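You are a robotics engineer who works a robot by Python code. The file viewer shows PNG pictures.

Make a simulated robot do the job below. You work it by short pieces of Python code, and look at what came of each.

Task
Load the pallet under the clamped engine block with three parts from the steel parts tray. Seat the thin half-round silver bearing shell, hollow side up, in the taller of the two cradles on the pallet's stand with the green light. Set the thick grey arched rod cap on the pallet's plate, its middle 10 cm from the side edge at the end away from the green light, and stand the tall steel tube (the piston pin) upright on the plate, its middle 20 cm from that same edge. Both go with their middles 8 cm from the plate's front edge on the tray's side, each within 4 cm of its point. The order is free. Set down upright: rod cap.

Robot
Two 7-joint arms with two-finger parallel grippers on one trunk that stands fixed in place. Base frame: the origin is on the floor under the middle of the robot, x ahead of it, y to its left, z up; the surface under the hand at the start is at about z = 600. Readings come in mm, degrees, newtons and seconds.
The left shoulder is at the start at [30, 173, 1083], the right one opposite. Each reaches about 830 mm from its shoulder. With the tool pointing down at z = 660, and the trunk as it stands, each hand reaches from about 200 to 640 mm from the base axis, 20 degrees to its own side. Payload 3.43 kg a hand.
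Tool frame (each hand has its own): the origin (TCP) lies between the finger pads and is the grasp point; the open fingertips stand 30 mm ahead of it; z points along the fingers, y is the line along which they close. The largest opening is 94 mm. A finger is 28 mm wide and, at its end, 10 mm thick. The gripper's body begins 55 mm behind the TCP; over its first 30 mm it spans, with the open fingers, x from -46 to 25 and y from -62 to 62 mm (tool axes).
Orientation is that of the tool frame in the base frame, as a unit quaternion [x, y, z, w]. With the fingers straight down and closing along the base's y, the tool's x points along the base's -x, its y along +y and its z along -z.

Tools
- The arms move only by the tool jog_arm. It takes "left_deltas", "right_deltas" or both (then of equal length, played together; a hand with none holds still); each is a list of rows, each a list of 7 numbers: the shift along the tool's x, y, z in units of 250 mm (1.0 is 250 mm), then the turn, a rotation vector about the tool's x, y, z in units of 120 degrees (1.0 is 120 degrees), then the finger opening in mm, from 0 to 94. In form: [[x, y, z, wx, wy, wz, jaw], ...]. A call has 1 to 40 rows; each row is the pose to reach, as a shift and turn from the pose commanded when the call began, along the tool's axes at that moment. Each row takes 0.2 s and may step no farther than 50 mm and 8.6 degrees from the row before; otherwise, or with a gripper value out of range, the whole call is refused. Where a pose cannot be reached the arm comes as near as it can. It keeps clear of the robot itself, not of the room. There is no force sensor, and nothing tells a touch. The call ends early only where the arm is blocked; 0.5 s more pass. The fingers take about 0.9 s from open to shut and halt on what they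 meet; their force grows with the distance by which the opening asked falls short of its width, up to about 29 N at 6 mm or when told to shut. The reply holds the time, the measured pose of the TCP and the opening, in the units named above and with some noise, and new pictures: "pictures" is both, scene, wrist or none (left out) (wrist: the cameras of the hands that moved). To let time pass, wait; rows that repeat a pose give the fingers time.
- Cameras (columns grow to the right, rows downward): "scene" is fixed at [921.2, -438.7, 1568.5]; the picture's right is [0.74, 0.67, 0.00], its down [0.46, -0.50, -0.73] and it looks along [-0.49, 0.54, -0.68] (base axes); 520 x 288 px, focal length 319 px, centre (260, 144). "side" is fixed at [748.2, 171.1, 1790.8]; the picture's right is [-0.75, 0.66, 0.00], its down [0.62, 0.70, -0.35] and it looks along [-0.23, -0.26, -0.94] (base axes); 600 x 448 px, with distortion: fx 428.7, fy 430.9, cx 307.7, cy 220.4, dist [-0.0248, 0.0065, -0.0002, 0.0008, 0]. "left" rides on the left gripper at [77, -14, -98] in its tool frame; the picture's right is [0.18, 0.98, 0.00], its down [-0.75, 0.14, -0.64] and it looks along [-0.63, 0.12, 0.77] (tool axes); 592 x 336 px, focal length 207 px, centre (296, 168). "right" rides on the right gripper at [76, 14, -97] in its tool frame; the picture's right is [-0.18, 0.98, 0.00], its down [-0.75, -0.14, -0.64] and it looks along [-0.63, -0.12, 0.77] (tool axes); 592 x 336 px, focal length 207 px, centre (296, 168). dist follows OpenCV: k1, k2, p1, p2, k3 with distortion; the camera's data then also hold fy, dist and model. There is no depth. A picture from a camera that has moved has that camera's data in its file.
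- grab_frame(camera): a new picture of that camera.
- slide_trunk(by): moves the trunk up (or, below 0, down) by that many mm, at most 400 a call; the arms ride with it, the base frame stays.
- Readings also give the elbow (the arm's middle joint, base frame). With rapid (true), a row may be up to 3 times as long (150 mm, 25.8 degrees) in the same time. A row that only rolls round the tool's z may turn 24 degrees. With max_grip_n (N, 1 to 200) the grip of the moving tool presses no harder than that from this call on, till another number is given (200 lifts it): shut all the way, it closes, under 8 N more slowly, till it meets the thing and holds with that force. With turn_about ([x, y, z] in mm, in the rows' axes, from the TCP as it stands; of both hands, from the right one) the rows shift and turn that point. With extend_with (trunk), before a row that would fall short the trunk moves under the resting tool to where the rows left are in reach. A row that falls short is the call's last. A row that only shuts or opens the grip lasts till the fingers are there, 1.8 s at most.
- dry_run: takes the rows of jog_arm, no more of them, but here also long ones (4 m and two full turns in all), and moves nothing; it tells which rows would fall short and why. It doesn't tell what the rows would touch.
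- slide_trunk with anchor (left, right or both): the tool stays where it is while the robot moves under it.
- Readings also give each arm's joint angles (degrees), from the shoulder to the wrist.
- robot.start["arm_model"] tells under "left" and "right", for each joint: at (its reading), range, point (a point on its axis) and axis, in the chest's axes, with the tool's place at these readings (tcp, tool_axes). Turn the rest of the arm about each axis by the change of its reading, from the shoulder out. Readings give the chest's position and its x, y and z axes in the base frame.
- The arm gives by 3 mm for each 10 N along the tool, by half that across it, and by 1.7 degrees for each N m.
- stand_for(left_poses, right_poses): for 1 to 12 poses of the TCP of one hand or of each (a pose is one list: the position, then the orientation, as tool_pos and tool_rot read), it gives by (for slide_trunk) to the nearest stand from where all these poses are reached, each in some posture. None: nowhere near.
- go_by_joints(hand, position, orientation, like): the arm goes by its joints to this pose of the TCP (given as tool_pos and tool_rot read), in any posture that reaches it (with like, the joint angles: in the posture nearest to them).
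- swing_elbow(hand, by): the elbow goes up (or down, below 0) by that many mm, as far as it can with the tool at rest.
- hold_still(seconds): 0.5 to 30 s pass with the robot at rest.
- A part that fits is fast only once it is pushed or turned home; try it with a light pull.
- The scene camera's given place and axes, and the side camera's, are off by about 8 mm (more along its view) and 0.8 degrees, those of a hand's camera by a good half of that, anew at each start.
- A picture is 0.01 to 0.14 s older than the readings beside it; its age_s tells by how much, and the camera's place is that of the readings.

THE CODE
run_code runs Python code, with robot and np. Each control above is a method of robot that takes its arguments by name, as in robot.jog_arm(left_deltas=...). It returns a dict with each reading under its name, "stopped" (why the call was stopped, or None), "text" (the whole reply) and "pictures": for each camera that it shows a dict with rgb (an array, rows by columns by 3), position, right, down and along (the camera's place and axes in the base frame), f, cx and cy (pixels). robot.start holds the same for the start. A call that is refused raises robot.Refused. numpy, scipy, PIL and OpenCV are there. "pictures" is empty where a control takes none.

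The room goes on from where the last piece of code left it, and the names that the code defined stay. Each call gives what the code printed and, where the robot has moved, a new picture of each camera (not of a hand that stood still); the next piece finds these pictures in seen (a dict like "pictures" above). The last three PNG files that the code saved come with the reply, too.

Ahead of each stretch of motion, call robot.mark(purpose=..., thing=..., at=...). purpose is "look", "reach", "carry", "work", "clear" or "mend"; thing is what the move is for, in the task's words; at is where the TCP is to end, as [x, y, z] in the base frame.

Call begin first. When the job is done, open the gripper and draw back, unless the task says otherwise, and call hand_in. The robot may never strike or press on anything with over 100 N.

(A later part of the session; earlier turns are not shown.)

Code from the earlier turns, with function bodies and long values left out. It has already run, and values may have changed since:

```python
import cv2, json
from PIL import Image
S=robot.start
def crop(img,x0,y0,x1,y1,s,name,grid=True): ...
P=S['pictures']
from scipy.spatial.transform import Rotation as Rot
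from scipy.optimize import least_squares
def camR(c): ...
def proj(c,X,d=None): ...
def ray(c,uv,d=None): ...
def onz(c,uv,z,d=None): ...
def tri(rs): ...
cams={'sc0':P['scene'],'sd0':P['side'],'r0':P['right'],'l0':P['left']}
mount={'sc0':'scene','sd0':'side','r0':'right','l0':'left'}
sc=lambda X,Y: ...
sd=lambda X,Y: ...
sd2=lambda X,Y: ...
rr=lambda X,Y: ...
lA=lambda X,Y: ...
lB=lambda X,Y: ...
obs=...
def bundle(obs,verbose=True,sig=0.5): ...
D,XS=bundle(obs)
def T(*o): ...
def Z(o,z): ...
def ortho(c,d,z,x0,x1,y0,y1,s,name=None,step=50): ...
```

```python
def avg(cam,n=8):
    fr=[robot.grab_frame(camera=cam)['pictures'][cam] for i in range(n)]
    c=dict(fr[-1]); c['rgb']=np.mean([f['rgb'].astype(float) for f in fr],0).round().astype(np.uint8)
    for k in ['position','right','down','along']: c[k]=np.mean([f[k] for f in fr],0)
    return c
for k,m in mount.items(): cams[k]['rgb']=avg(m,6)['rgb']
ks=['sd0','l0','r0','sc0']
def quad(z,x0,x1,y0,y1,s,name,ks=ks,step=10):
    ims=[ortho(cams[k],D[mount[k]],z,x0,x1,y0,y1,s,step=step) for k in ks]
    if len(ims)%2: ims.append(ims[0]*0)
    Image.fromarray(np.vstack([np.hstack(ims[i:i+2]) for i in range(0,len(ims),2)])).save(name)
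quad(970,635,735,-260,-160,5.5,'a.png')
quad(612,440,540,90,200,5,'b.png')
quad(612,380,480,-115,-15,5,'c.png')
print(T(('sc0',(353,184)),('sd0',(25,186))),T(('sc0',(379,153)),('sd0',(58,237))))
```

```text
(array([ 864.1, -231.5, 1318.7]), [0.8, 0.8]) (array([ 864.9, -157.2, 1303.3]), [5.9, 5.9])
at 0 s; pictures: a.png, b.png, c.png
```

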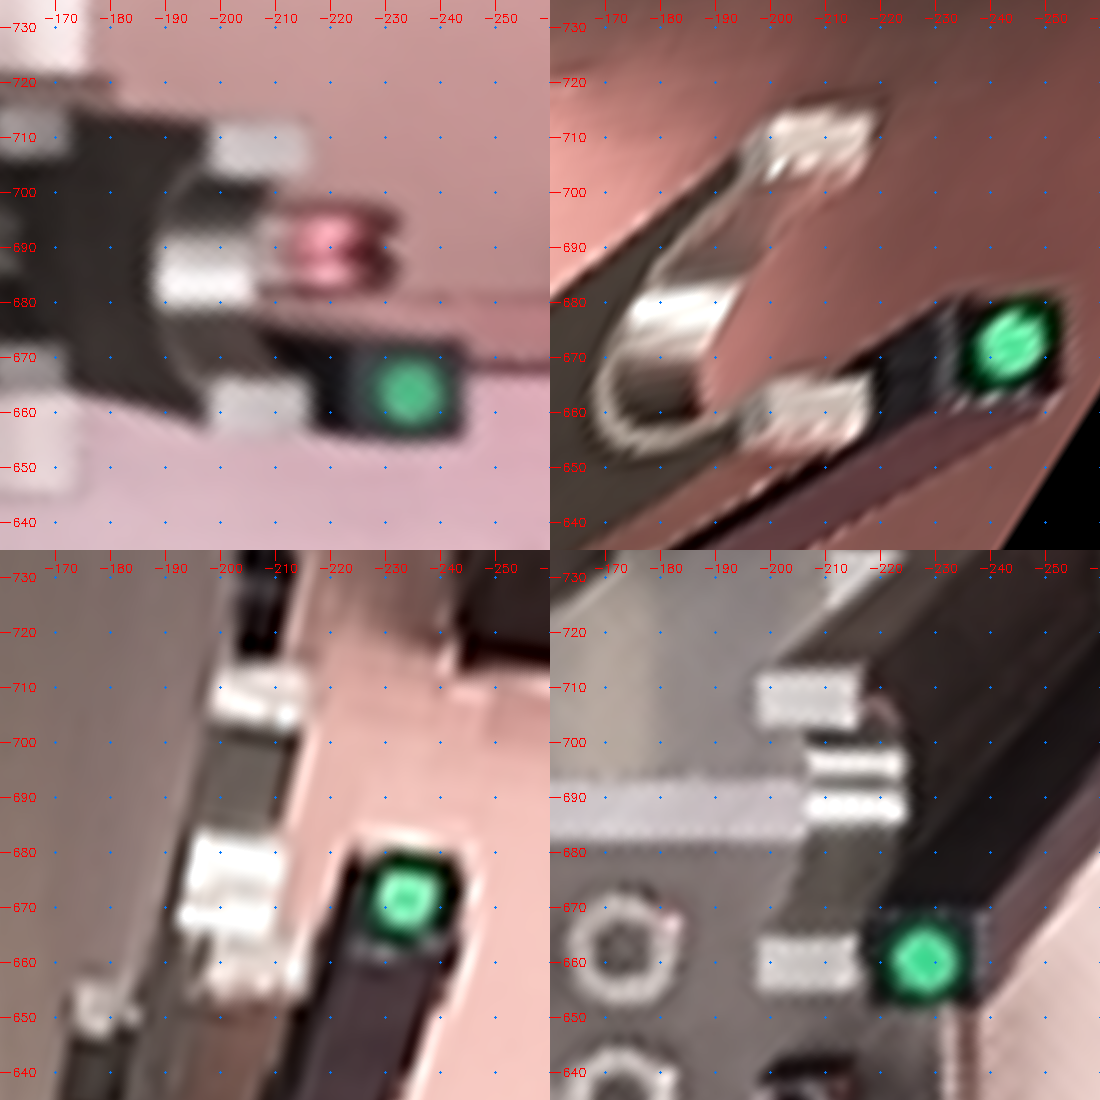

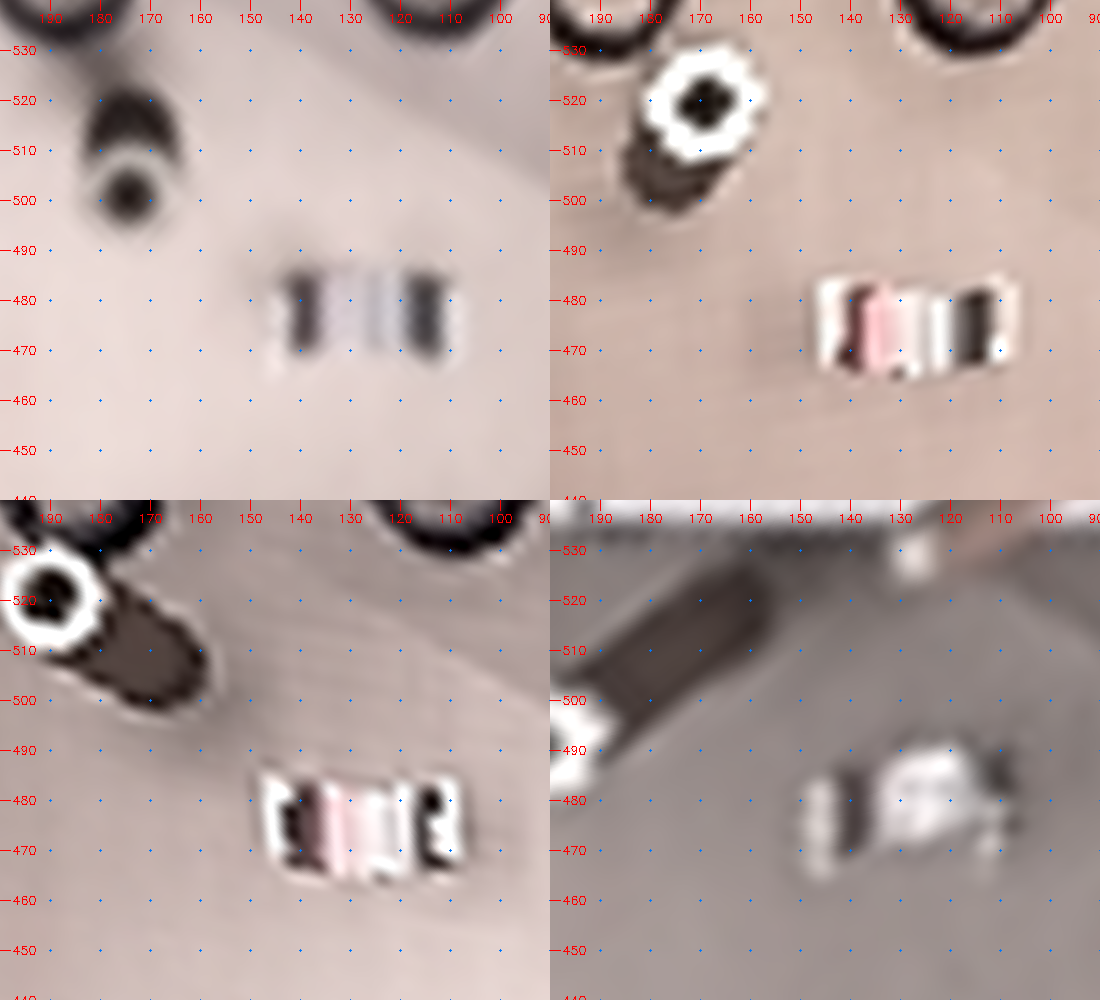

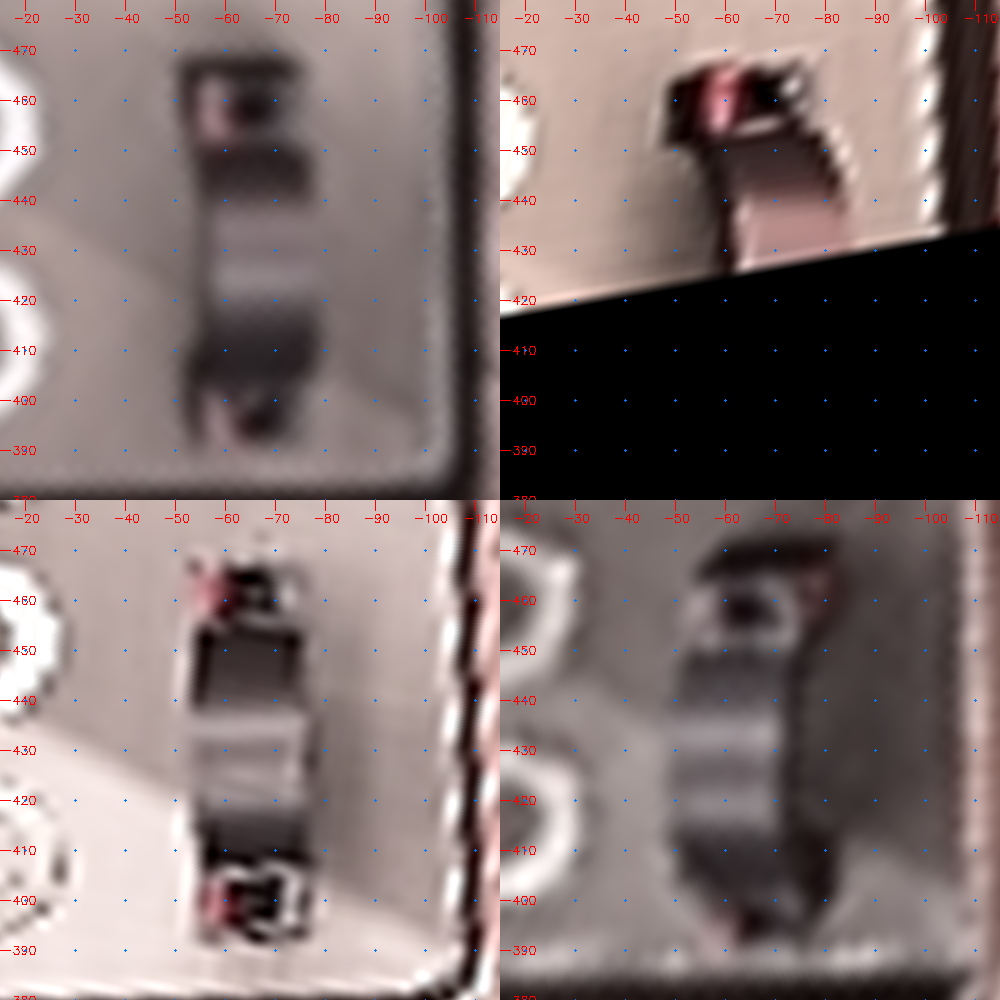

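```python
def Rq(q): return Rot.from_quat(q).as_matrix()
def overlay(c,d,pts,box,s,name=None,col=(0,255,0),lines=None):
    x0,y0,x1,y1=box
    im=np.ascontiguousarray(cv2.resize(c['rgb'][y0:y1,x0:x1],None,fx=s,fy=s,interpolation=cv2.INTER_CUBIC))
    f=lambda X:((proj(c,X,d)-[x0,y0])*s)
    if pts is not None and len(pts):
        for u in f(pts): cv2.circle(im,tuple(int(round(a)) for a in u),2,col,-1)
    for L in (lines or []):
        cv2.polylines(im,[(f(L)*16).round().astype(np.int32)],False,col,1,cv2.LINE_AA,4)
    if name: Image.fromarray(im).save(name)
    return im
def finger_lines(p,R,gap):
    Ls=[]
    for sg in (1,-1):
        Ls.append(np.array([[14,sg*gap/2,-30],[14,sg*gap/2,30],[-14,sg*gap/2,30],[-14,sg*gap/2,-30]])@R.T+p)
        Ls.append(np.array([[14,sg*gap/2,30],[14,sg*(gap/2+10),30],[-14,sg*(gap/2+10),30],[-14,sg*gap/2,30]])@R.T+p)
    return Ls
pr=np.array(S['right_tool_pos']);Rr=Rq(S['right_tool_rot']);pl=np.array(S['left_tool_pos']);Rl=Rq(S['left_tool_rot'])
a=overlay(cams['sd0'],D['side'],None,(300,10,400,130),6,lines=finger_lines(pr,Rr,94))
b=overlay(cams['sd0'],D['side'],None,(480,205,580,325),6,lines=finger_lines(pl,Rl,94))
Image.fromarray(np.hstack([a,b])).save('a.png')
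overlay(cams['r0'],D['right'],None,(150,90,450,240),4,'b.png',lines=finger_lines(pr,Rr,94))
overlay(cams['sc0'],D['scene'],None,(120,0,230,90),8,'c.png',lines=finger_lines(pl,Rl,94)+finger_lines(pr,Rr,94));
AM=S['arm_model']
def fk(hand,q,chest=(0,0,1083.1)):
    m=AM[hand]; R=np.eye(3); t=np.zeros(3); pts=[]
    for i in range(7):
        p=np.array(m['point'][i]); a=np.array(m['axis'][i]); a=a/np.linalg.norm(a)
        pts.append(R@p+t)
        Ri=Rot.from_rotvec(a*np.radians(q[i]-m['at'][i])).as_matrix()
        t=t+R@(p-Ri@p); R=R@Ri
    c=np.array(chest)
    return R@np.array(m['tcp'])+t+c, R@np.array(m['tool_axes']).T, np.array(pts)+c
def ik(hand,p,R,q0,chest=(0,0,1083.1),w=0.02):
    rg=np.array(AM[hand]['range'])
    def f(q):
        a,B,_=fk(hand,q,chest); return np.r_[a-p,np.degrees(Rot.from_matrix(B@R.T).as_rotvec())*3,w*(q-q0)]
    o=least_squares(f,np.clip(q0,rg[:,0]+.1,rg[:,1]-.1),bounds=(rg[:,0],rg[:,1]))
    return o.x,np.linalg.norm(o.fun[:6])
def Rtool(tilt,yaw=0):
    return Rot.from_euler('z',yaw,degrees=True).as_matrix()@Rot.from_euler('y',-tilt,degrees=True).as_matrix()@np.diag([-1.,1,-1])
print(Rtool(30).round(2))
for t in (20,25,30,35):
    for h,p in (('left',(706,250,830)),('left',(706,150,840)),('right',(690,-207,1000)),('right',(690,-207,1030))):
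        r=robot.stand_for(**{h+'_poses':[list(p)+list(Rot.from_matrix(Rtool(t)).as_quat())]})
        q,e=ik(h,np.array(p),Rtool(t),np.array(AM[h]['at']))
        print(t,h,p,r['text'].replace('\n',' '),q.round(),round(e,1))
```

```text
[[-0.87  0.    0.5 ]
 [ 0.    1.    0.  ]
 [-0.5   0.   -0.87]]
20 left (706, 250, 830) by: None [  9.  76.   2.  34. -24.  48.  -0.] 0.0
20 left (706, 150, 840) by: None [ -1.  77.  -0.  39. -26.  47.  12.] 0.0
20 right (690, -207, 1000) by: 100.0 [  0.  58.   3.  44. -25.  59.   6.] 0.0
20 right (690, -207, 1030) by: 100.0 [ -1.  57.   3.  40. -24.  64.   5.] 0.0
25 left (706, 250, 830) by: None [ 10.  71.   1.  46. -26.  36.   3.] 0.0
25 left (706, 150, 840) by: 0.0 [ -1.  72.  -3.  50. -28.  36.  16.] 0.0
25 right (690, -207, 1000) by: 100.0 [  1.  53.   2.  55. -27.  49.  10.] 0.0
25 right (690, -207, 1030) by: 100.0 [ -0.  52.   3.  51. -26.  53.   8.] 0.0
30 left (706, 250, 830) by: 0.0 [  9.  68.  -1.  55. -27.  26.   6.] 0.0
30 left (706, 150, 840) by: 0.0 [ -3.  69.  -7.  58. -29.  25.  20.] 0.0
30 right (690, -207, 1000) by: 100.0 [  1.  50.   1.  63. -29.  40.  13.] 0.0
30 right (690, -207, 1030) by: 100.0 [ -0.  48.   2.  60. -28.  44.  11.] 0.0
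35 left (706, 250, 830) by: -100.0 [  8.  66.  -4.  61. -27.  16.   8.] 0.0
35 left (706, 150, 840) by: 0.0 [ -7.  68. -14.  64. -25.  15.  22.] 0.0
35 right (690, -207, 1000) by: 100.0 [ -0.  47.  -1.  70. -32.  31.  17.] 0.0
35 right (690, -207, 1030) by: 100.0 [ -1.  45.   0.  67. -31.  35.  15.] 0.0
at 0 s; pictures: scene, side, a.png, b.png, c.png
```

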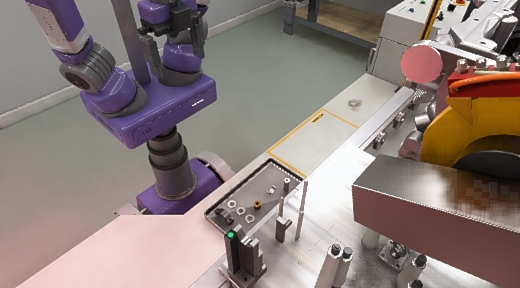

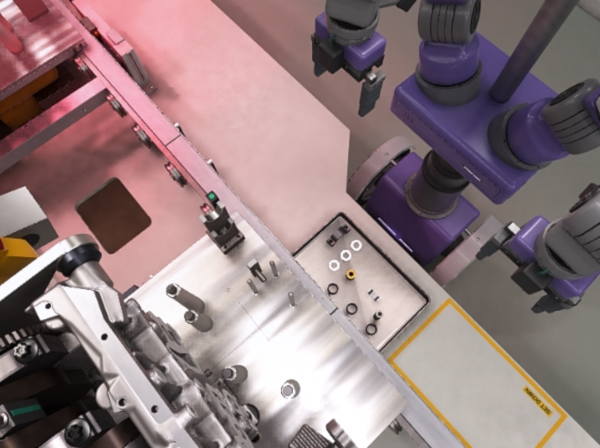

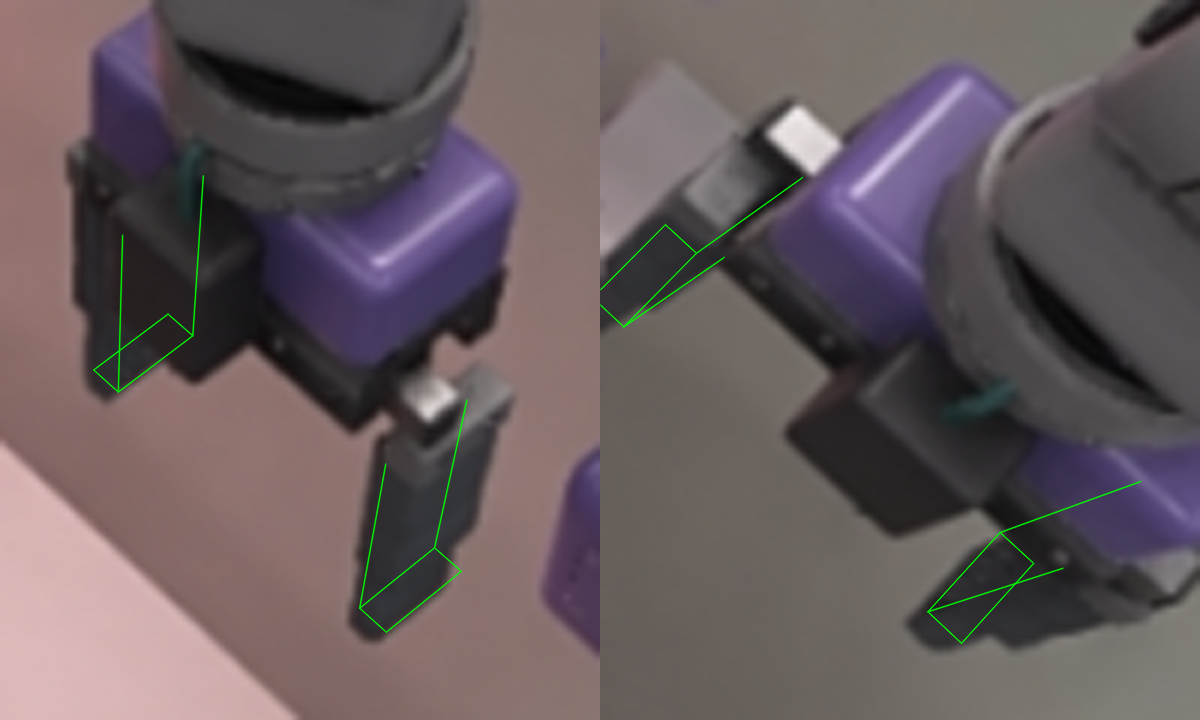

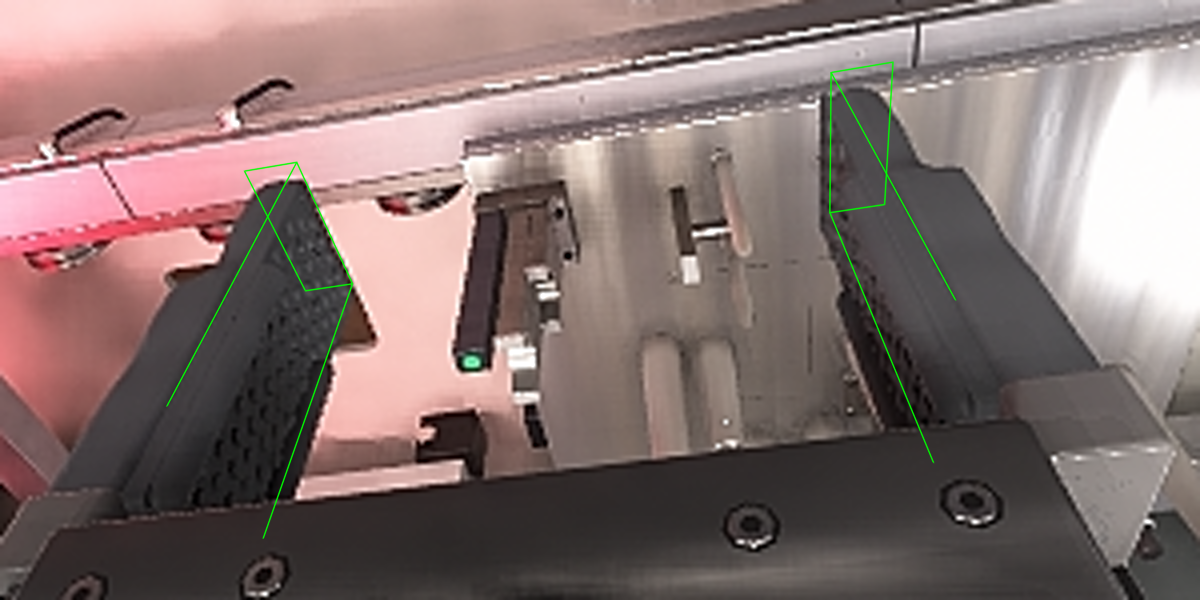

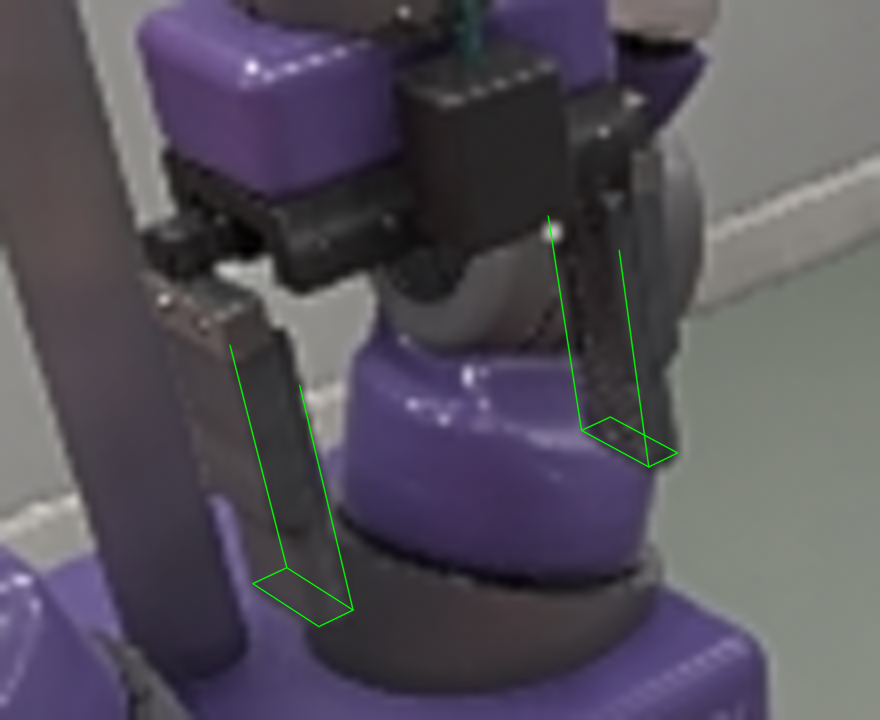

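```python
from scipy.spatial.transform import Slerp
from scipy.interpolate import CubicSpline
cmd={'left':[pl.copy(),Rtool(0),94.],'right':[pr.copy(),Rtool(0),94.]}
last=S
def path(start,wps,v=40,w=6.5,blend=60,ease=3,vend=None):
    """polyline through wps [(p,R,jaw)], corners rounded, eased at both ends; returns poses per row"""
    K=[start]+[list(k) for k in wps]; ps=[];Rs=[];js=[]
    for a,b in zip(K[:-1],K[1:]):
        d=np.linalg.norm(np.array(b[0])-a[0]); an=np.degrees(Rot.from_matrix(a[1].T@b[1]).magnitude())
        n=max(2,int(max(d,an*v/w)/1.0)); t=np.arange(n)/n
        ps.append(np.array(a[0])+np.outer(t,np.array(b[0])-a[0])); js.append(a[2]+t*(b[2]-a[2]))
        Rs.append(Slerp([0,1],Rot.from_matrix([a[1],b[1]]))(t).as_matrix())
    ps=np.vstack(ps+[np.array(K[-1][0])[None]]);js=np.r_[np.concatenate(js),K[-1][2]];Rs=np.vstack(Rs+[K[-1][1][None]])
    N=len(ps); p2=ps.copy();R2=Rs.copy()
    for i in range(N):
        h=int(min(blend,i*.8,(N-1-i)*.8))
        if h>0: p2[i]=ps[i-h:i+h+1].mean(0); R2[i]=Rs[i-h:i+h+1].mean(0)
    R2=Rot.from_matrix(R2)
    L=N-1; n=1
    while True:
        sp=np.array([min(1,(i+.7)/ease,(n-i-.5)/(ease+.5)) for i in range(n)])
        if sp.sum()*v>=L: break
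        n+=1
    s=np.cumsum(sp)/sp.sum()*L; sl=Slerp(np.arange(N),R2)
    return [(np.array([np.interp(x,np.arange(N),p2[:,k]) for k in range(3)]),sl(min(x,L)).as_matrix(),float(np.interp(x,np.arange(N),js))) for x in s]
def rows(start,poses):
    p0,R0=start[0],start[1]
    return [[float(a) for a in np.r_[R0.T@(p-p0)/250,np.degrees(Rot.from_matrix(R0.T@R).as_rotvec())/120,np.clip(j,0,94)]] for p,R,j in poses]
def show(r,hands=('left','right')):
    print('t',r['time'],'stopped',r['stopped'],'chest',r['chest position'])
    for h in hands:
        p=np.array(r[h+'_tool_pos']);R=Rq(r[h+'_tool_rot'])
        print(h,p,'err',(p-cmd[h][0]).round(1),np.degrees(Rot.from_matrix(R@cmd[h][1].T).as_rotvec()).round(2),'gap',r[h+'_finger_gap'],'q',r[h+'_joint angles'],'elbow',r[h+'_elbow'])
def go(pictures='none',kw={},**P_):
    global last
    n=max(len(v) for v in P_.values()); a={}
    for h,v in P_.items():
        v=list(v)+[v[-1]]*(n-len(v)); a[h+'_deltas']=rows(cmd[h],v)
    r=robot.jog_arm(pictures=pictures,**a,**kw)
    for h,v in P_.items(): cmd[h]=[np.array(v[-1][0],float),v[-1][1],v[-1][2]]
    last=r; show(r,list(P_))
    if r['stopped']: print(r['text'])
    return r
def dry(h,poses):
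    r=robot.dry_run(**{h+'_deltas':rows(cmd[h],poses)}); print(r['text'])
R30=Rtool(30)
capG=np.array([420.5,-64.5,639.])
pre=capG-R30[:,2]*70
pp=path(cmd['left'],[(pre+[0,10,90],R30,50),(pre,R30,44)])
print(len(pp)); dry('left',pp)
q=np.array(AM['left']['at'])
for p,R,j in pp:
    q,e=ik('left',p,R,q); print(p.round(),q.round(),fk('left',q)[2][3].round(),round(e,1))
dry('left',[(pre,R30,44),(capG,R30,44),(capG+[0,0,120],R30,44),(np.array([560,150,900.]),R30,20),(np.array([697,250,880.]),R30,20),(np.array([697,250,830.]),R30,20)])
```

```text
19
every row is in reach
[ 434.  262. 1202.] [ -2.  13.   3.  79. -21.  90.   5.] [ 135.  274. 1373.] 0.0
[ 432.  248. 1185.] [ -2.  11.   3.  85. -21.  85.   7.] [ 128.  274. 1376.] 0.0
[ 429.  227. 1157.] [ -3.  10.   4.  93. -22.  77.  11.] [ 120.  273. 1378.] 0.0
[ 425.  203. 1126.] [ -4.   9.   5. 101. -23.  68.  16.] [ 117.  272. 1380.] 0.0
[ 422.  180. 1096.] [ -6.  10.   5. 108. -26.  60.  22.] [ 118.  269. 1380.] 0.0
[ 418.  156. 1065.] [ -8.  11.   5. 114. -29.  52.  29.] [ 125.  264. 1380.] 0.0
[ 414.  133. 1034.] [-10.  14.   5. 119. -34.  45.  37.] [ 138.  256. 1378.] 0.0
[ 411.  109. 1003.] [-14.  17.   3. 124. -42.  38.  48.] [ 154.  244. 1374.] 0.0
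[407.  86. 973.] [-20.  22.  -0. 127. -51.  31.  61.] [ 173.  224. 1370.] 0.0
[404.  62. 942.] [-27.  27.  -6. 129. -63.  25.  77.] [ 192.  193. 1364.] 0.0
[400.  39. 911.] [-34.  34. -11. 130. -80.  21.  99.] [ 209.  154. 1353.] 0.0
[396.  15. 881.] [-33.  41.  -7. 130. -99.  24. 122.] [ 232.  131. 1333.] 0.0
[393.  -8. 850.] [ -31.   48.   -2.  129. -111.   30.  136.] [ 257.  110. 1306.] 0.0
[389. -31. 819.] [ -31.   56.    1.  126. -118.   35.  145.] [ 276.   86. 1276.] 0.0
[387. -47. 785.] [ -31.   63.    2.  123. -123.   40.  151.] [ 291.   64. 1242.] 0.0
[386. -59. 749.] [ -30.   71.    3.  119. -126.   43.  155.] [ 302.   47. 1207.] 0.0
[386. -62. 722.] [ -29.   76.    2.  116. -129.   44.  156.] [ 309.   40. 1180.] 0.0
[386. -64. 705.] [ -29.   79.    2.  113. -130.   44.  157.] [ 312.   36. 1164.] 0.0
[386. -64. 700.] [ -29.   80.    2.  113. -130.   44.  157.] [ 313.   34. 1159.] 0.0
every row is in reach
at 0 s; pictures: scene, side
```

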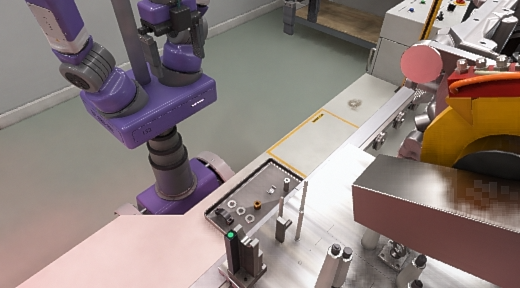

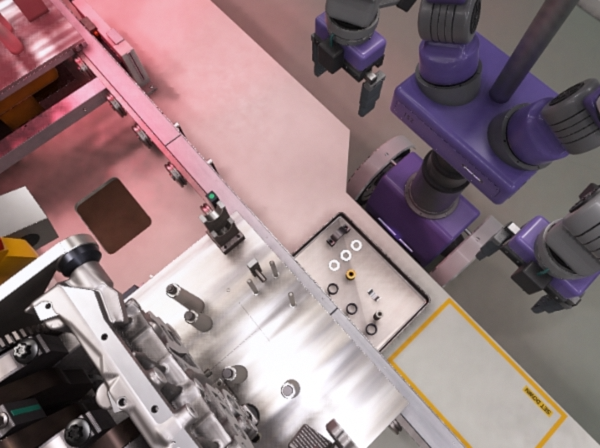

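```python
robot.mark(purpose='reach',thing='rod cap',at=[float(a) for a in capG])
r=go(left=pp)
def snap(h,key,n=4):
    cams[key]=avg(h,n); mount[key]=h; return cams[key]
snap('left','l1')
overlay(cams['l1'],D['left'],None,(0,0,592,336),2,'a.png',lines=finger_lines(cmd['left'][0],R30,44)+finger_lines(capG,R30,44));
```

```text
t 4.5 stopped None chest [-0.1, 0.8, 1081.7]
left [383.5 -64.  698. ] err [-2.   0.5 -1.6] [-0.25  0.2   0.05] gap 44.1 q [-25.4, 79.8, 5.0, 112.8, -130.7, 46.9, 154.8] elbow [323.7, 48.8, 1151.8]
at 4 s; pictures: scene, left, side, a.png
```

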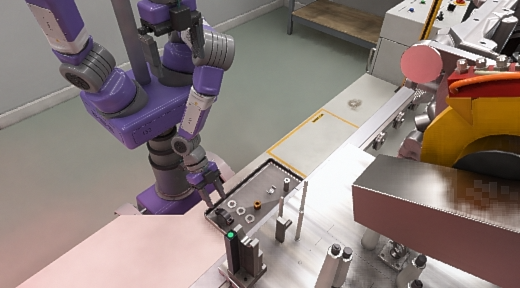

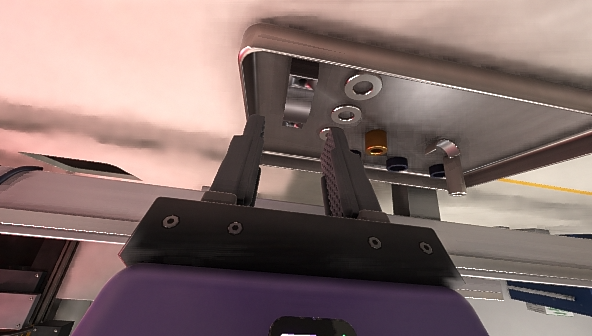

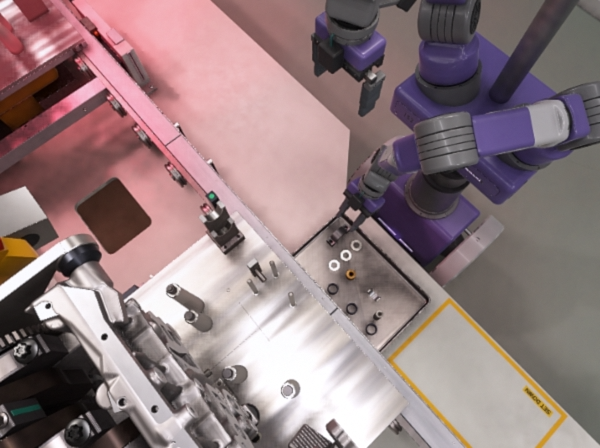

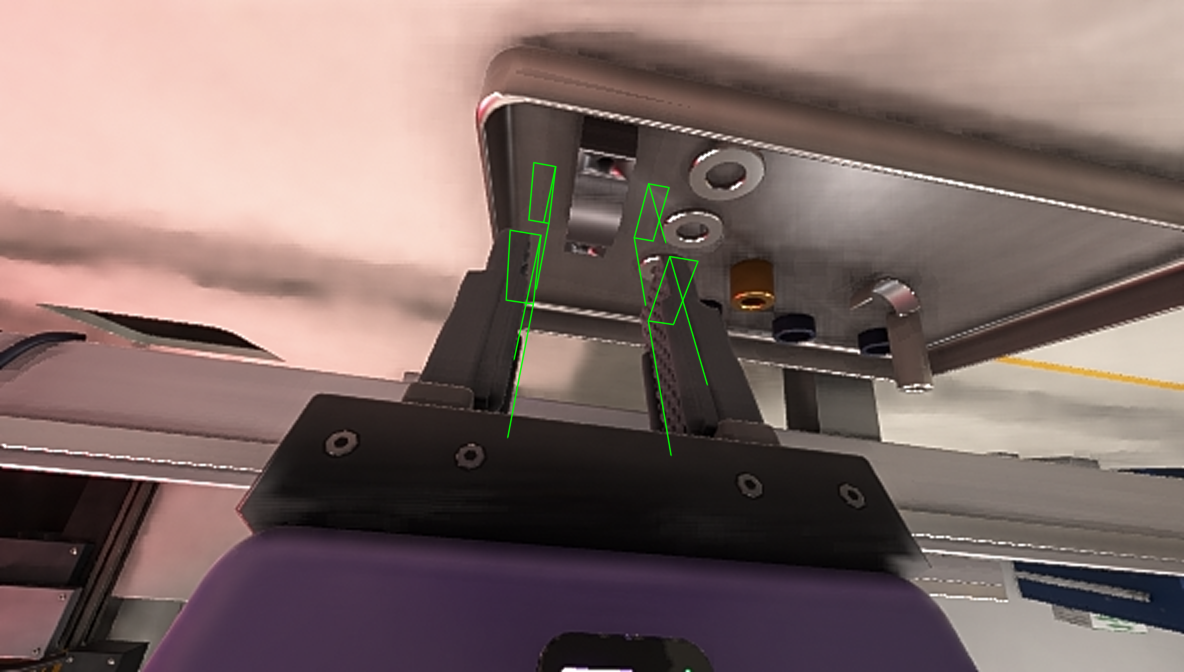

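```python
crop(cams['l1']['rgb'],230,40,400,180,7,'a.png')
crop(cams['l1']['rgb'],360,110,490,210,9,'b.png')
```

```text
at 4 s; pictures: a.png, b.png
```

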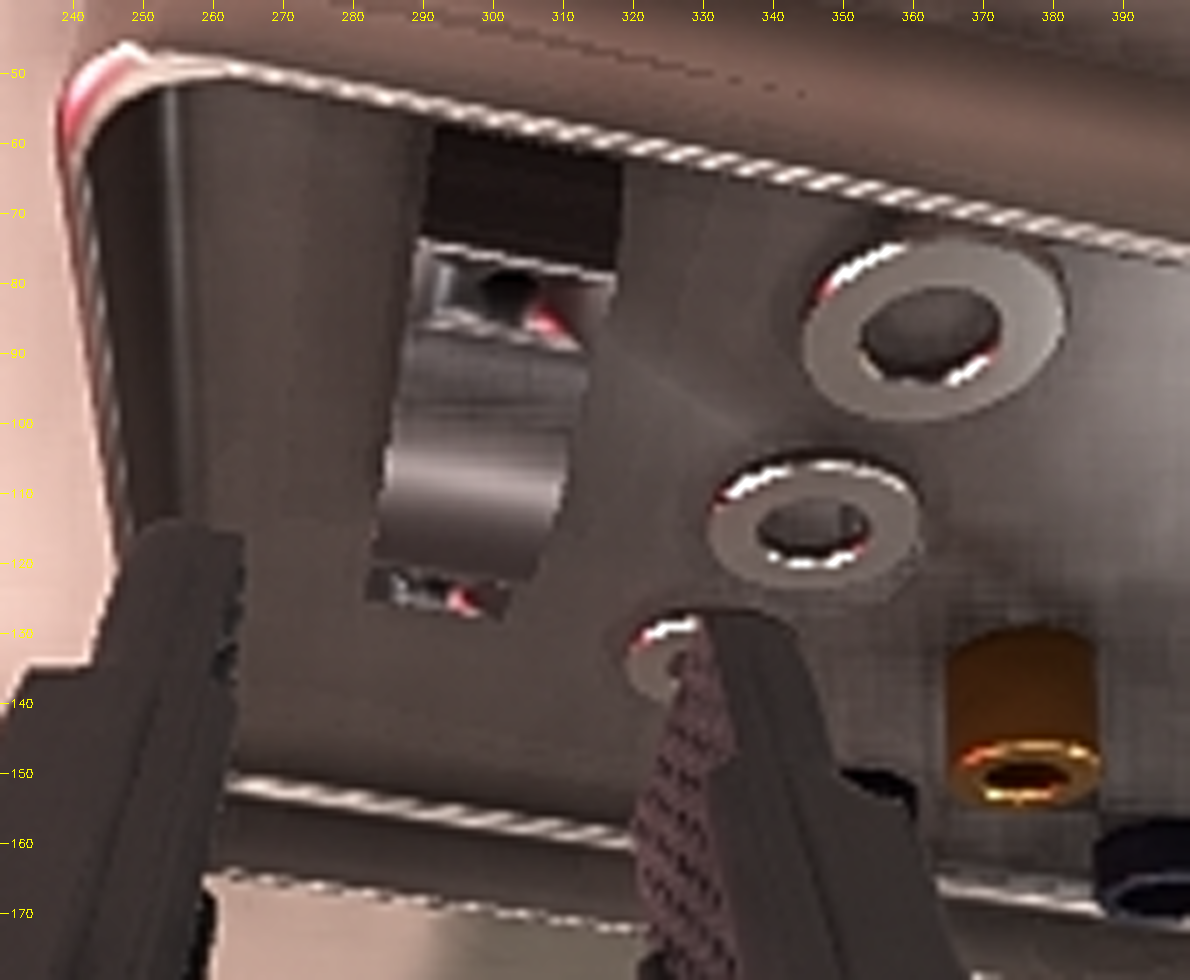

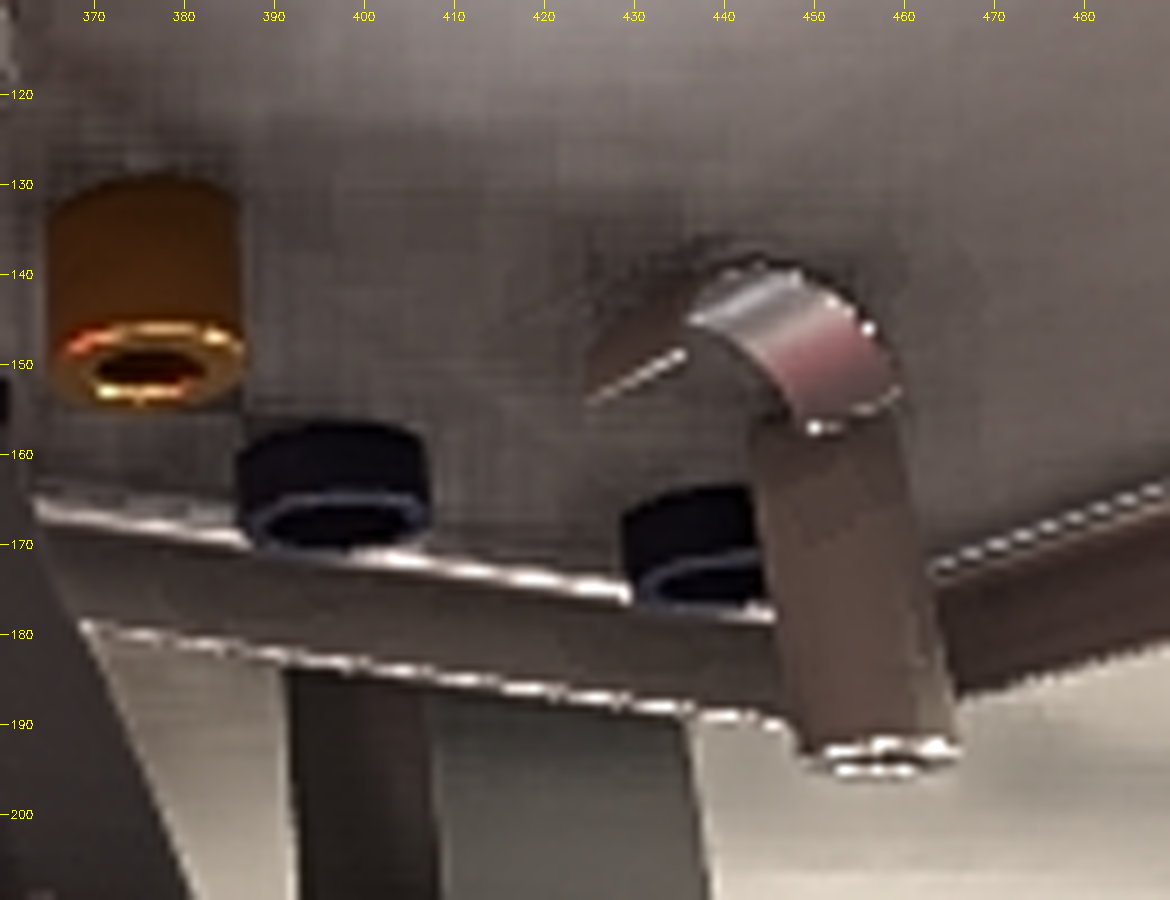

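```python
a1=lambda X,Y:('l1',(230+X/7,40+Y/7)); b1=lambda X,Y:('l1',(360+X/9,110+Y/9))
obs['w1'].append(a1(933,332)); obs['w2'].append(a1(814,528)); obs['brass'].append(a1(1026,775))
obs['pintop'].append(b1(880,760)); obs['r2'].append(b1(336,522)); obs['capA'].append(a1(511,293))
obs.pop('shell'); obs.pop('plFL'); obs.pop('seam2')
D,XS=bundle(obs)
zt=XS['capA'][2]
for n,o in dict(nL=a1(418,240),nR=a1(617,272),fL=a1(366,601),fR=a1(505,622)).items(): print(n,Z(o,zt))
for z in (617,620,623):
    print(z,[Z(b1(*u),z) for u in ((686,353),(586,402),(902,392),(812,430))])
print('shell bottom',Z(b1(765,262),602),'pin base',Z(b1(825,420),602),'brass base near',Z(b1(145,175),602))
print('fingers',[ (proj(cams['l1'],np.array([12,s*22,30])@Rq(last['left_tool_rot']).T+last['left_tool_pos'],D['left'])[0]-[230,40])*7 for s in (-1,1)])
```

```text
scene [6.9 4.4 0. ] [-1.63  0.27 -0.16]
side [-0.5 -2.2 -5.2] [-0.12 -0.23  0.72]
right [ 1.5  1.3 -7.1] [-0.05  0.4  -0.24]
left [-1.1 -2.3 -0.9] [ 0.06 -0.26  0.2 ]
green [ 664.5 -230.5  981. ] [('sc0', 0.1), ('sd0', 0.2), ('r0', 0.1), ('l0', 0.1)]
brass [484.4  43.5 624.9] [('sc0', 0.3), ('sd0', 0.2), ('r0', 0.3), ('l0', 0.2), ('l1', 0.1)]
pintop [509.8 173.6 657.6] [('sc0', 0.3), ('sd0', 0.3), ('r0', 0.1), ('l0', 0.1), ('l1', 0.1)]
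w1 [409.6  -9.6 604.4] [('sc0', 0.1), ('sd0', 0.1), ('r0', 0.3), ('l1', 0.1)]
w2 [453.2  -8.3 604.8] [('sc0', 0.2), ('sd0', 0.2), ('r0', 0.3), ('l0', 0.2), ('l1', 0.1)]
w3 [498.1  -9.5 606.5] [('sc0', 0.1), ('sd0', 0.1), ('r0', 0.2), ('l0', 0.1)]
r1 [547.3  37.3 609.6] [('sd0', 0.0), ('r0', 0.2), ('l0', 0.1)]
r2 [546.1 112.4 614.7] [('sd0', 0.4), ('r0', 0.6), ('l0', 0.6), ('l1', 0.2)]
r3 [545.2 186.9 610.8] [('sd0', 0.2), ('r0', 0.1), ('l0', 0.3)]
tape [564.2 278.8 599.8] [('sd0', 0.2), ('r0', 0.1), ('l0', 0.1)]
plFR [ 624.4 -243.6  798.8] [('sd0', 0.6), ('r0', 0.8), ('l0', 0.4)]
blocktop [686.  -89.1 891.7] [('sc0', 0.4), ('sd0', 0.5), ('r0', 0.4), ('l0', 0.2)]
seam1 [596.   96.  760.1] [('sd0', 0.2), ('r0', 0.3), ('l0', 0.3)]
capA [401.9 -65.3 618.3] [('sd0', 0.2), ('r0', 1.2), ('sc0', 0.3), ('l1', 0.1)]
capB [460.  -63.8 614.9] [('sd0', 0.6), ('r0', 0.3), ('sc0', 0.6), ('l0', 0.4)]
holeA [ 665.3 -179.4  828.7] [('sd0', 0.2), ('r0', 0.1), ('l0', 0.1)]
holeB [ 704.8 -180.6  828.1] [('sd0', 0.3), ('r0', 0.1), ('l0', 0.3)]
hiA [ 661.6 -206.8  972.4] [('sd0', 0.2), ('l0', 0.4), ('sc0', 0.1), ('r0', 0.5)]
hiB [ 708.  -206.9  972. ] [('sd0', 0.5), ('l0', 0.4), ('sc0', 0.2), ('r0', 1.5)]
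nL [396.8 -77.  618.3]
nR [395.8 -54.3 618.3]
fL [473.7 -75.7 618.3]
fR [473.1 -52.9 618.3]
617 [array([471.2, 114.2, 617. ]), array([488.5, 113.2, 617. ]), array([471.9, 147.8, 617. ]), array([486. , 147.2, 617. ])]
620 [array([466.4, 109.6, 620. ]), array([483.3, 108.6, 620. ]), array([467.1, 142.4, 620. ]), array([480.9, 141.8, 620. ])]
623 [array([461.6, 105. , 623. ]), array([478.1, 104. , 623. ]), array([462.3, 137. , 623. ]), array([475.7, 136.5, 623. ])]
shell bottom [468.8 126.6 602. ] pin base [508. 173. 602.] brass base near [473.4  37.8 602. ]
fingers [array([280.88180756, 543.01895705]), array([730.30509786, 616.90501228])]
at 4 s; pictures: none, as the robot has not moved
```

```python
def tile(specs,s,name,n=3):
    ims=[]
    for k,(x,y),h in specs:
        crop(cams[k]['rgb'],x-h,y-h,x+h,y+h,s,'/tmp/t.png'); ims.append(np.array(Image.open('/tmp/t.png')))
    while len(ims)%n: ims.append(ims[0]*0)
    Image.fromarray(np.vstack([np.hstack(ims[i:i+n]) for i in range(0,len(ims),n)])).save(name)
tile([('l0',(222,120),20),('l1',(260,126),20),('r0',(225,148),20),('l0',(365,145),20),('l1',(333,140),20),('r0',(360,126),20)],10,'a.png')
```

```text
at 4 s; pictures: t.png, a.png
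```

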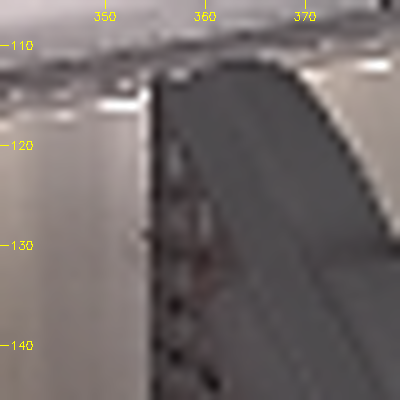

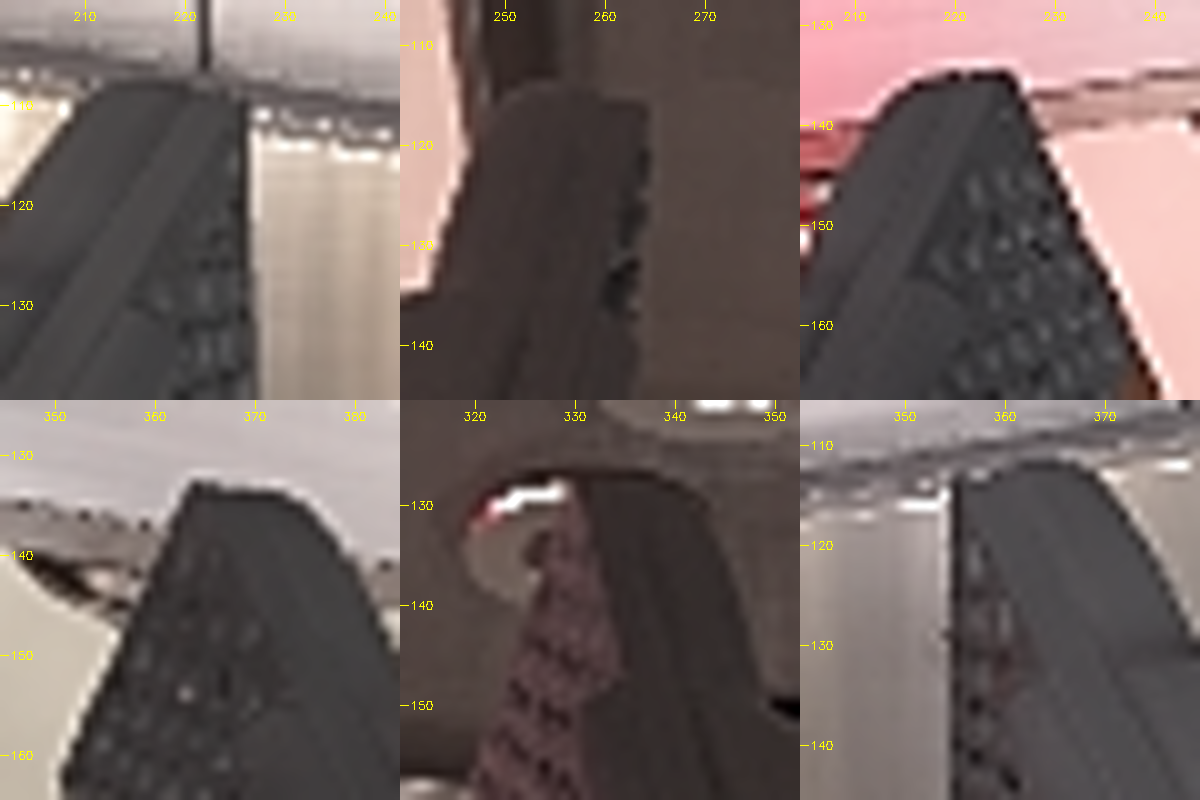

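```python
def toolcam(c,p,R):
    t=dict(c); t['position']=R.T@(c['position']-np.array(p))
    for k in('right','down','along'): t[k]=R.T@c[k]
    return t
TC={'left':toolcam(P['left'],pl,Rl),'right':toolcam(P['right'],pr,Rr)}
print({h:(TC[h]['position'].round(1),TC[h]['along'].round(3)) for h in TC})
fobs=[('left',-93.9/2,(226.7,109.8)),('left',93.9/2,(364.0,133.1)),('left',-44.1/2,(265.0,116.2)),('left',44.1/2,(330.2,127.8)),('right',-93.9/2,(226.3,135.0)),('right',93.9/2,(355.0,113.8))]
def bundle(obs,verbose=True,sig=0.4):
    ms=['scene','side','right','left']; ks=list(obs); hk=[c for c in cams if mount[c] in('left','right')]
    X0=np.array([tri([ray(cams[c],uv) for c,uv in obs[k]])[0] for k in ks]); U=np.array([1,1,1,.001,.001,.001]); n0=26+6*len(hk)
    def dd(x):
        D={m:x[6*i:6*i+6]*U for i,m in enumerate(ms)}
        for c in cams: D[c]=D[mount[c]]+(x[26+6*hk.index(c):32+6*hk.index(c)]*U if c in hk else 0)
        return D
    def res(x):
        D=dd(x); Xs=x[n0:].reshape(-1,3); r=[]
        for k,X in zip(ks,Xs):
            for c,uv in obs[k]: r+=list((proj(cams[c],X,D[c])[0]-uv)/sig)
        for h,y,uv in fobs: r+=list((proj(TC[h],[x[24],y,x[25]],D[h])[0]-uv)/0.4)
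        r+=[(x[24]-12)/2,(x[25]-30)/.7]
        for i,m in enumerate(ms):
            s=1 if i<2 else .55
            r+=list(x[6*i:6*i+6]/(s*np.array([6,6,9,11,11,11])))
        r+=list(x[26:n0]/np.tile([.3,.3,.3,1,1,1],len(hk)))
        return np.array(r)
    o=least_squares(res,np.r_[np.zeros(24),12,30,np.zeros(6*len(hk)),X0.ravel()],loss='soft_l1',f_scale=1.5)
    x=o.x; D=dd(x); Xs=dict(zip(ks,x[n0:].reshape(-1,3)))
    if verbose:
        for m in ms: print(m,D[m][:3].round(1),np.degrees(D[m][3:]).round(2))
        print('tip corner',x[24:26].round(1),[(proj(TC[h],[x[24],y,x[25]],D[h])[0]-uv).round(1) for h,y,uv in fobs])
        for k in ks: print(k,Xs[k].round(1),[(c,round(float(np.linalg.norm(proj(cams[c],Xs[k],D[c])[0]-uv)),1)) for c,uv in obs[k]])
    return D,Xs
D,XS=bundle(obs)
for n,o in dict(nL=a1(418,240),nR=a1(617,272),fL=a1(366,601),fR=a1(505,622)).items(): print(n,Z(o,618))
```

```text
{'left': (array([ 74.7, -13.1, -97.2]), array([-0.632,  0.12 ,  0.766])), 'right': (array([ 74.7,  13.9, -96.7]), array([-0.63 , -0.119,  0.767]))}
scene [8.1 5.7 0. ] [-1.52  0.28 -0.27]
side [ 0.  -1.8 -6.5] [-0.2  -0.25  0.64]
right [ 2.6 -1.6 -9.6] [-0.4   0.45 -0.23]
left [ 0.1 -1.3  0. ] [ 0.05 -0.23  0.2 ]
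tip corner [11.4 29.9] [array([-0.1,  0.1]), array([0.2, 0. ]), array([0.3, 0.2]), array([-0.4, -0.5]), array([-0. , -0.1]), array([0., 0.])]
green [ 665.8 -229.4  980.6] [('sc0', 0.1), ('sd0', 0.2), ('r0', 0.1), ('l0', 0.1)]
brass [485.5  45.2 625.4] [('sc0', 0.3), ('sd0', 0.2), ('r0', 0.3), ('l0', 0.2), ('l1', 0.1)]
pintop [510.7 175.3 658.2] [('sc0', 0.3), ('sd0', 0.3), ('r0', 0.1), ('l0', 0.2), ('l1', 0.1)]
w1 [410.7  -7.9 604.9] [('sc0', 0.1), ('sd0', 0.1), ('r0', 0.3), ('l1', 0.1)]
w2 [454.4  -6.6 605.2] [('sc0', 0.2), ('sd0', 0.2), ('r0', 0.3), ('l0', 0.1), ('l1', 0.1)]
w3 [499.2  -7.8 606.9] [('sc0', 0.1), ('sd0', 0.1), ('r0', 0.2), ('l0', 0.1)]
r1 [548.4  39.1 610.2] [('sd0', 0.0), ('r0', 0.1), ('l0', 0.1)]
r2 [547.2 114.2 615.3] [('sd0', 0.4), ('r0', 0.5), ('l0', 0.5), ('l1', 0.2)]
r3 [546.2 188.7 611.9] [('sd0', 0.2), ('r0', 0.1), ('l0', 0.2)]
tape [565.  280.5 601.1] [('sd0', 0.1), ('r0', 0.1), ('l0', 0.1)]
plFR [ 625.7 -242.4  798.3] [('sd0', 0.6), ('r0', 0.7), ('l0', 0.4)]
blocktop [687.  -87.4 891.7] [('sc0', 0.4), ('sd0', 0.5), ('r0', 0.3), ('l0', 0.2)]
seam1 [596.8  97.8 760.8] [('sd0', 0.3), ('r0', 0.3), ('l0', 0.3)]
capA [403.  -63.7 618.8] [('sd0', 0.2), ('r0', 1.2), ('sc0', 0.3), ('l1', 0.1)]
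capB [461.1 -62.1 615.1] [('sd0', 0.5), ('r0', 0.4), ('sc0', 0.5), ('l0', 0.4)]
holeA [ 666.5 -177.9  828.5] [('sd0', 0.2), ('r0', 0.1), ('l0', 0.1)]
holeB [ 706.  -179.1  828.1] [('sd0', 0.3), ('r0', 0.1), ('l0', 0.2)]
hiA [ 662.8 -205.6  972. ] [('sd0', 0.1), ('l0', 0.4), ('sc0', 0.1), ('r0', 0.4)]
hiB [ 709.2 -205.6  971.7] [('sd0', 0.6), ('l0', 0.4), ('sc0', 0.2), ('r0', 1.3)]
nL [398.8 -75.4 618. ]
nR [397.8 -52.6 618. ]
fL [476.3 -74.1 618. ]
fR [475.7 -51.2 618. ]
at 4 s; pictures: none, as the robot has not moved
```

```python
capG=np.array([426.5,-63.7,641.5])
robot.mark(purpose='reach',thing='rod cap',at=[424.5,-63.2,640.])
pp=path(cmd['left'],[(capG,R30,44)],v=22,ease=2)
r=go(left=pp+[(capG,R30,0)])
capHold=(np.array(r['left_tool_pos']),Rq(r['left_tool_rot']))
snap('left','l2',2); Image.fromarray(cv2.resize(cams['l2']['rgb'],None,fx=2,fy=2,interpolation=cv2.INTER_CUBIC)).save('a.png')
```

```text
t 6.8 stopped None chest [-0.1, 0.7, 1081.7]
left [426.8 -62.1 641.6] err [0.3 1.6 0.1] [-0.25  0.2   0.05] gap 26.0 q [-21.4, 88.8, 2.4, 98.2, -132.5, 41.8, 150.2] elbow [331.8, 51.0, 1096.9]
at 7 s; pictures: scene, left, side, a.png
```

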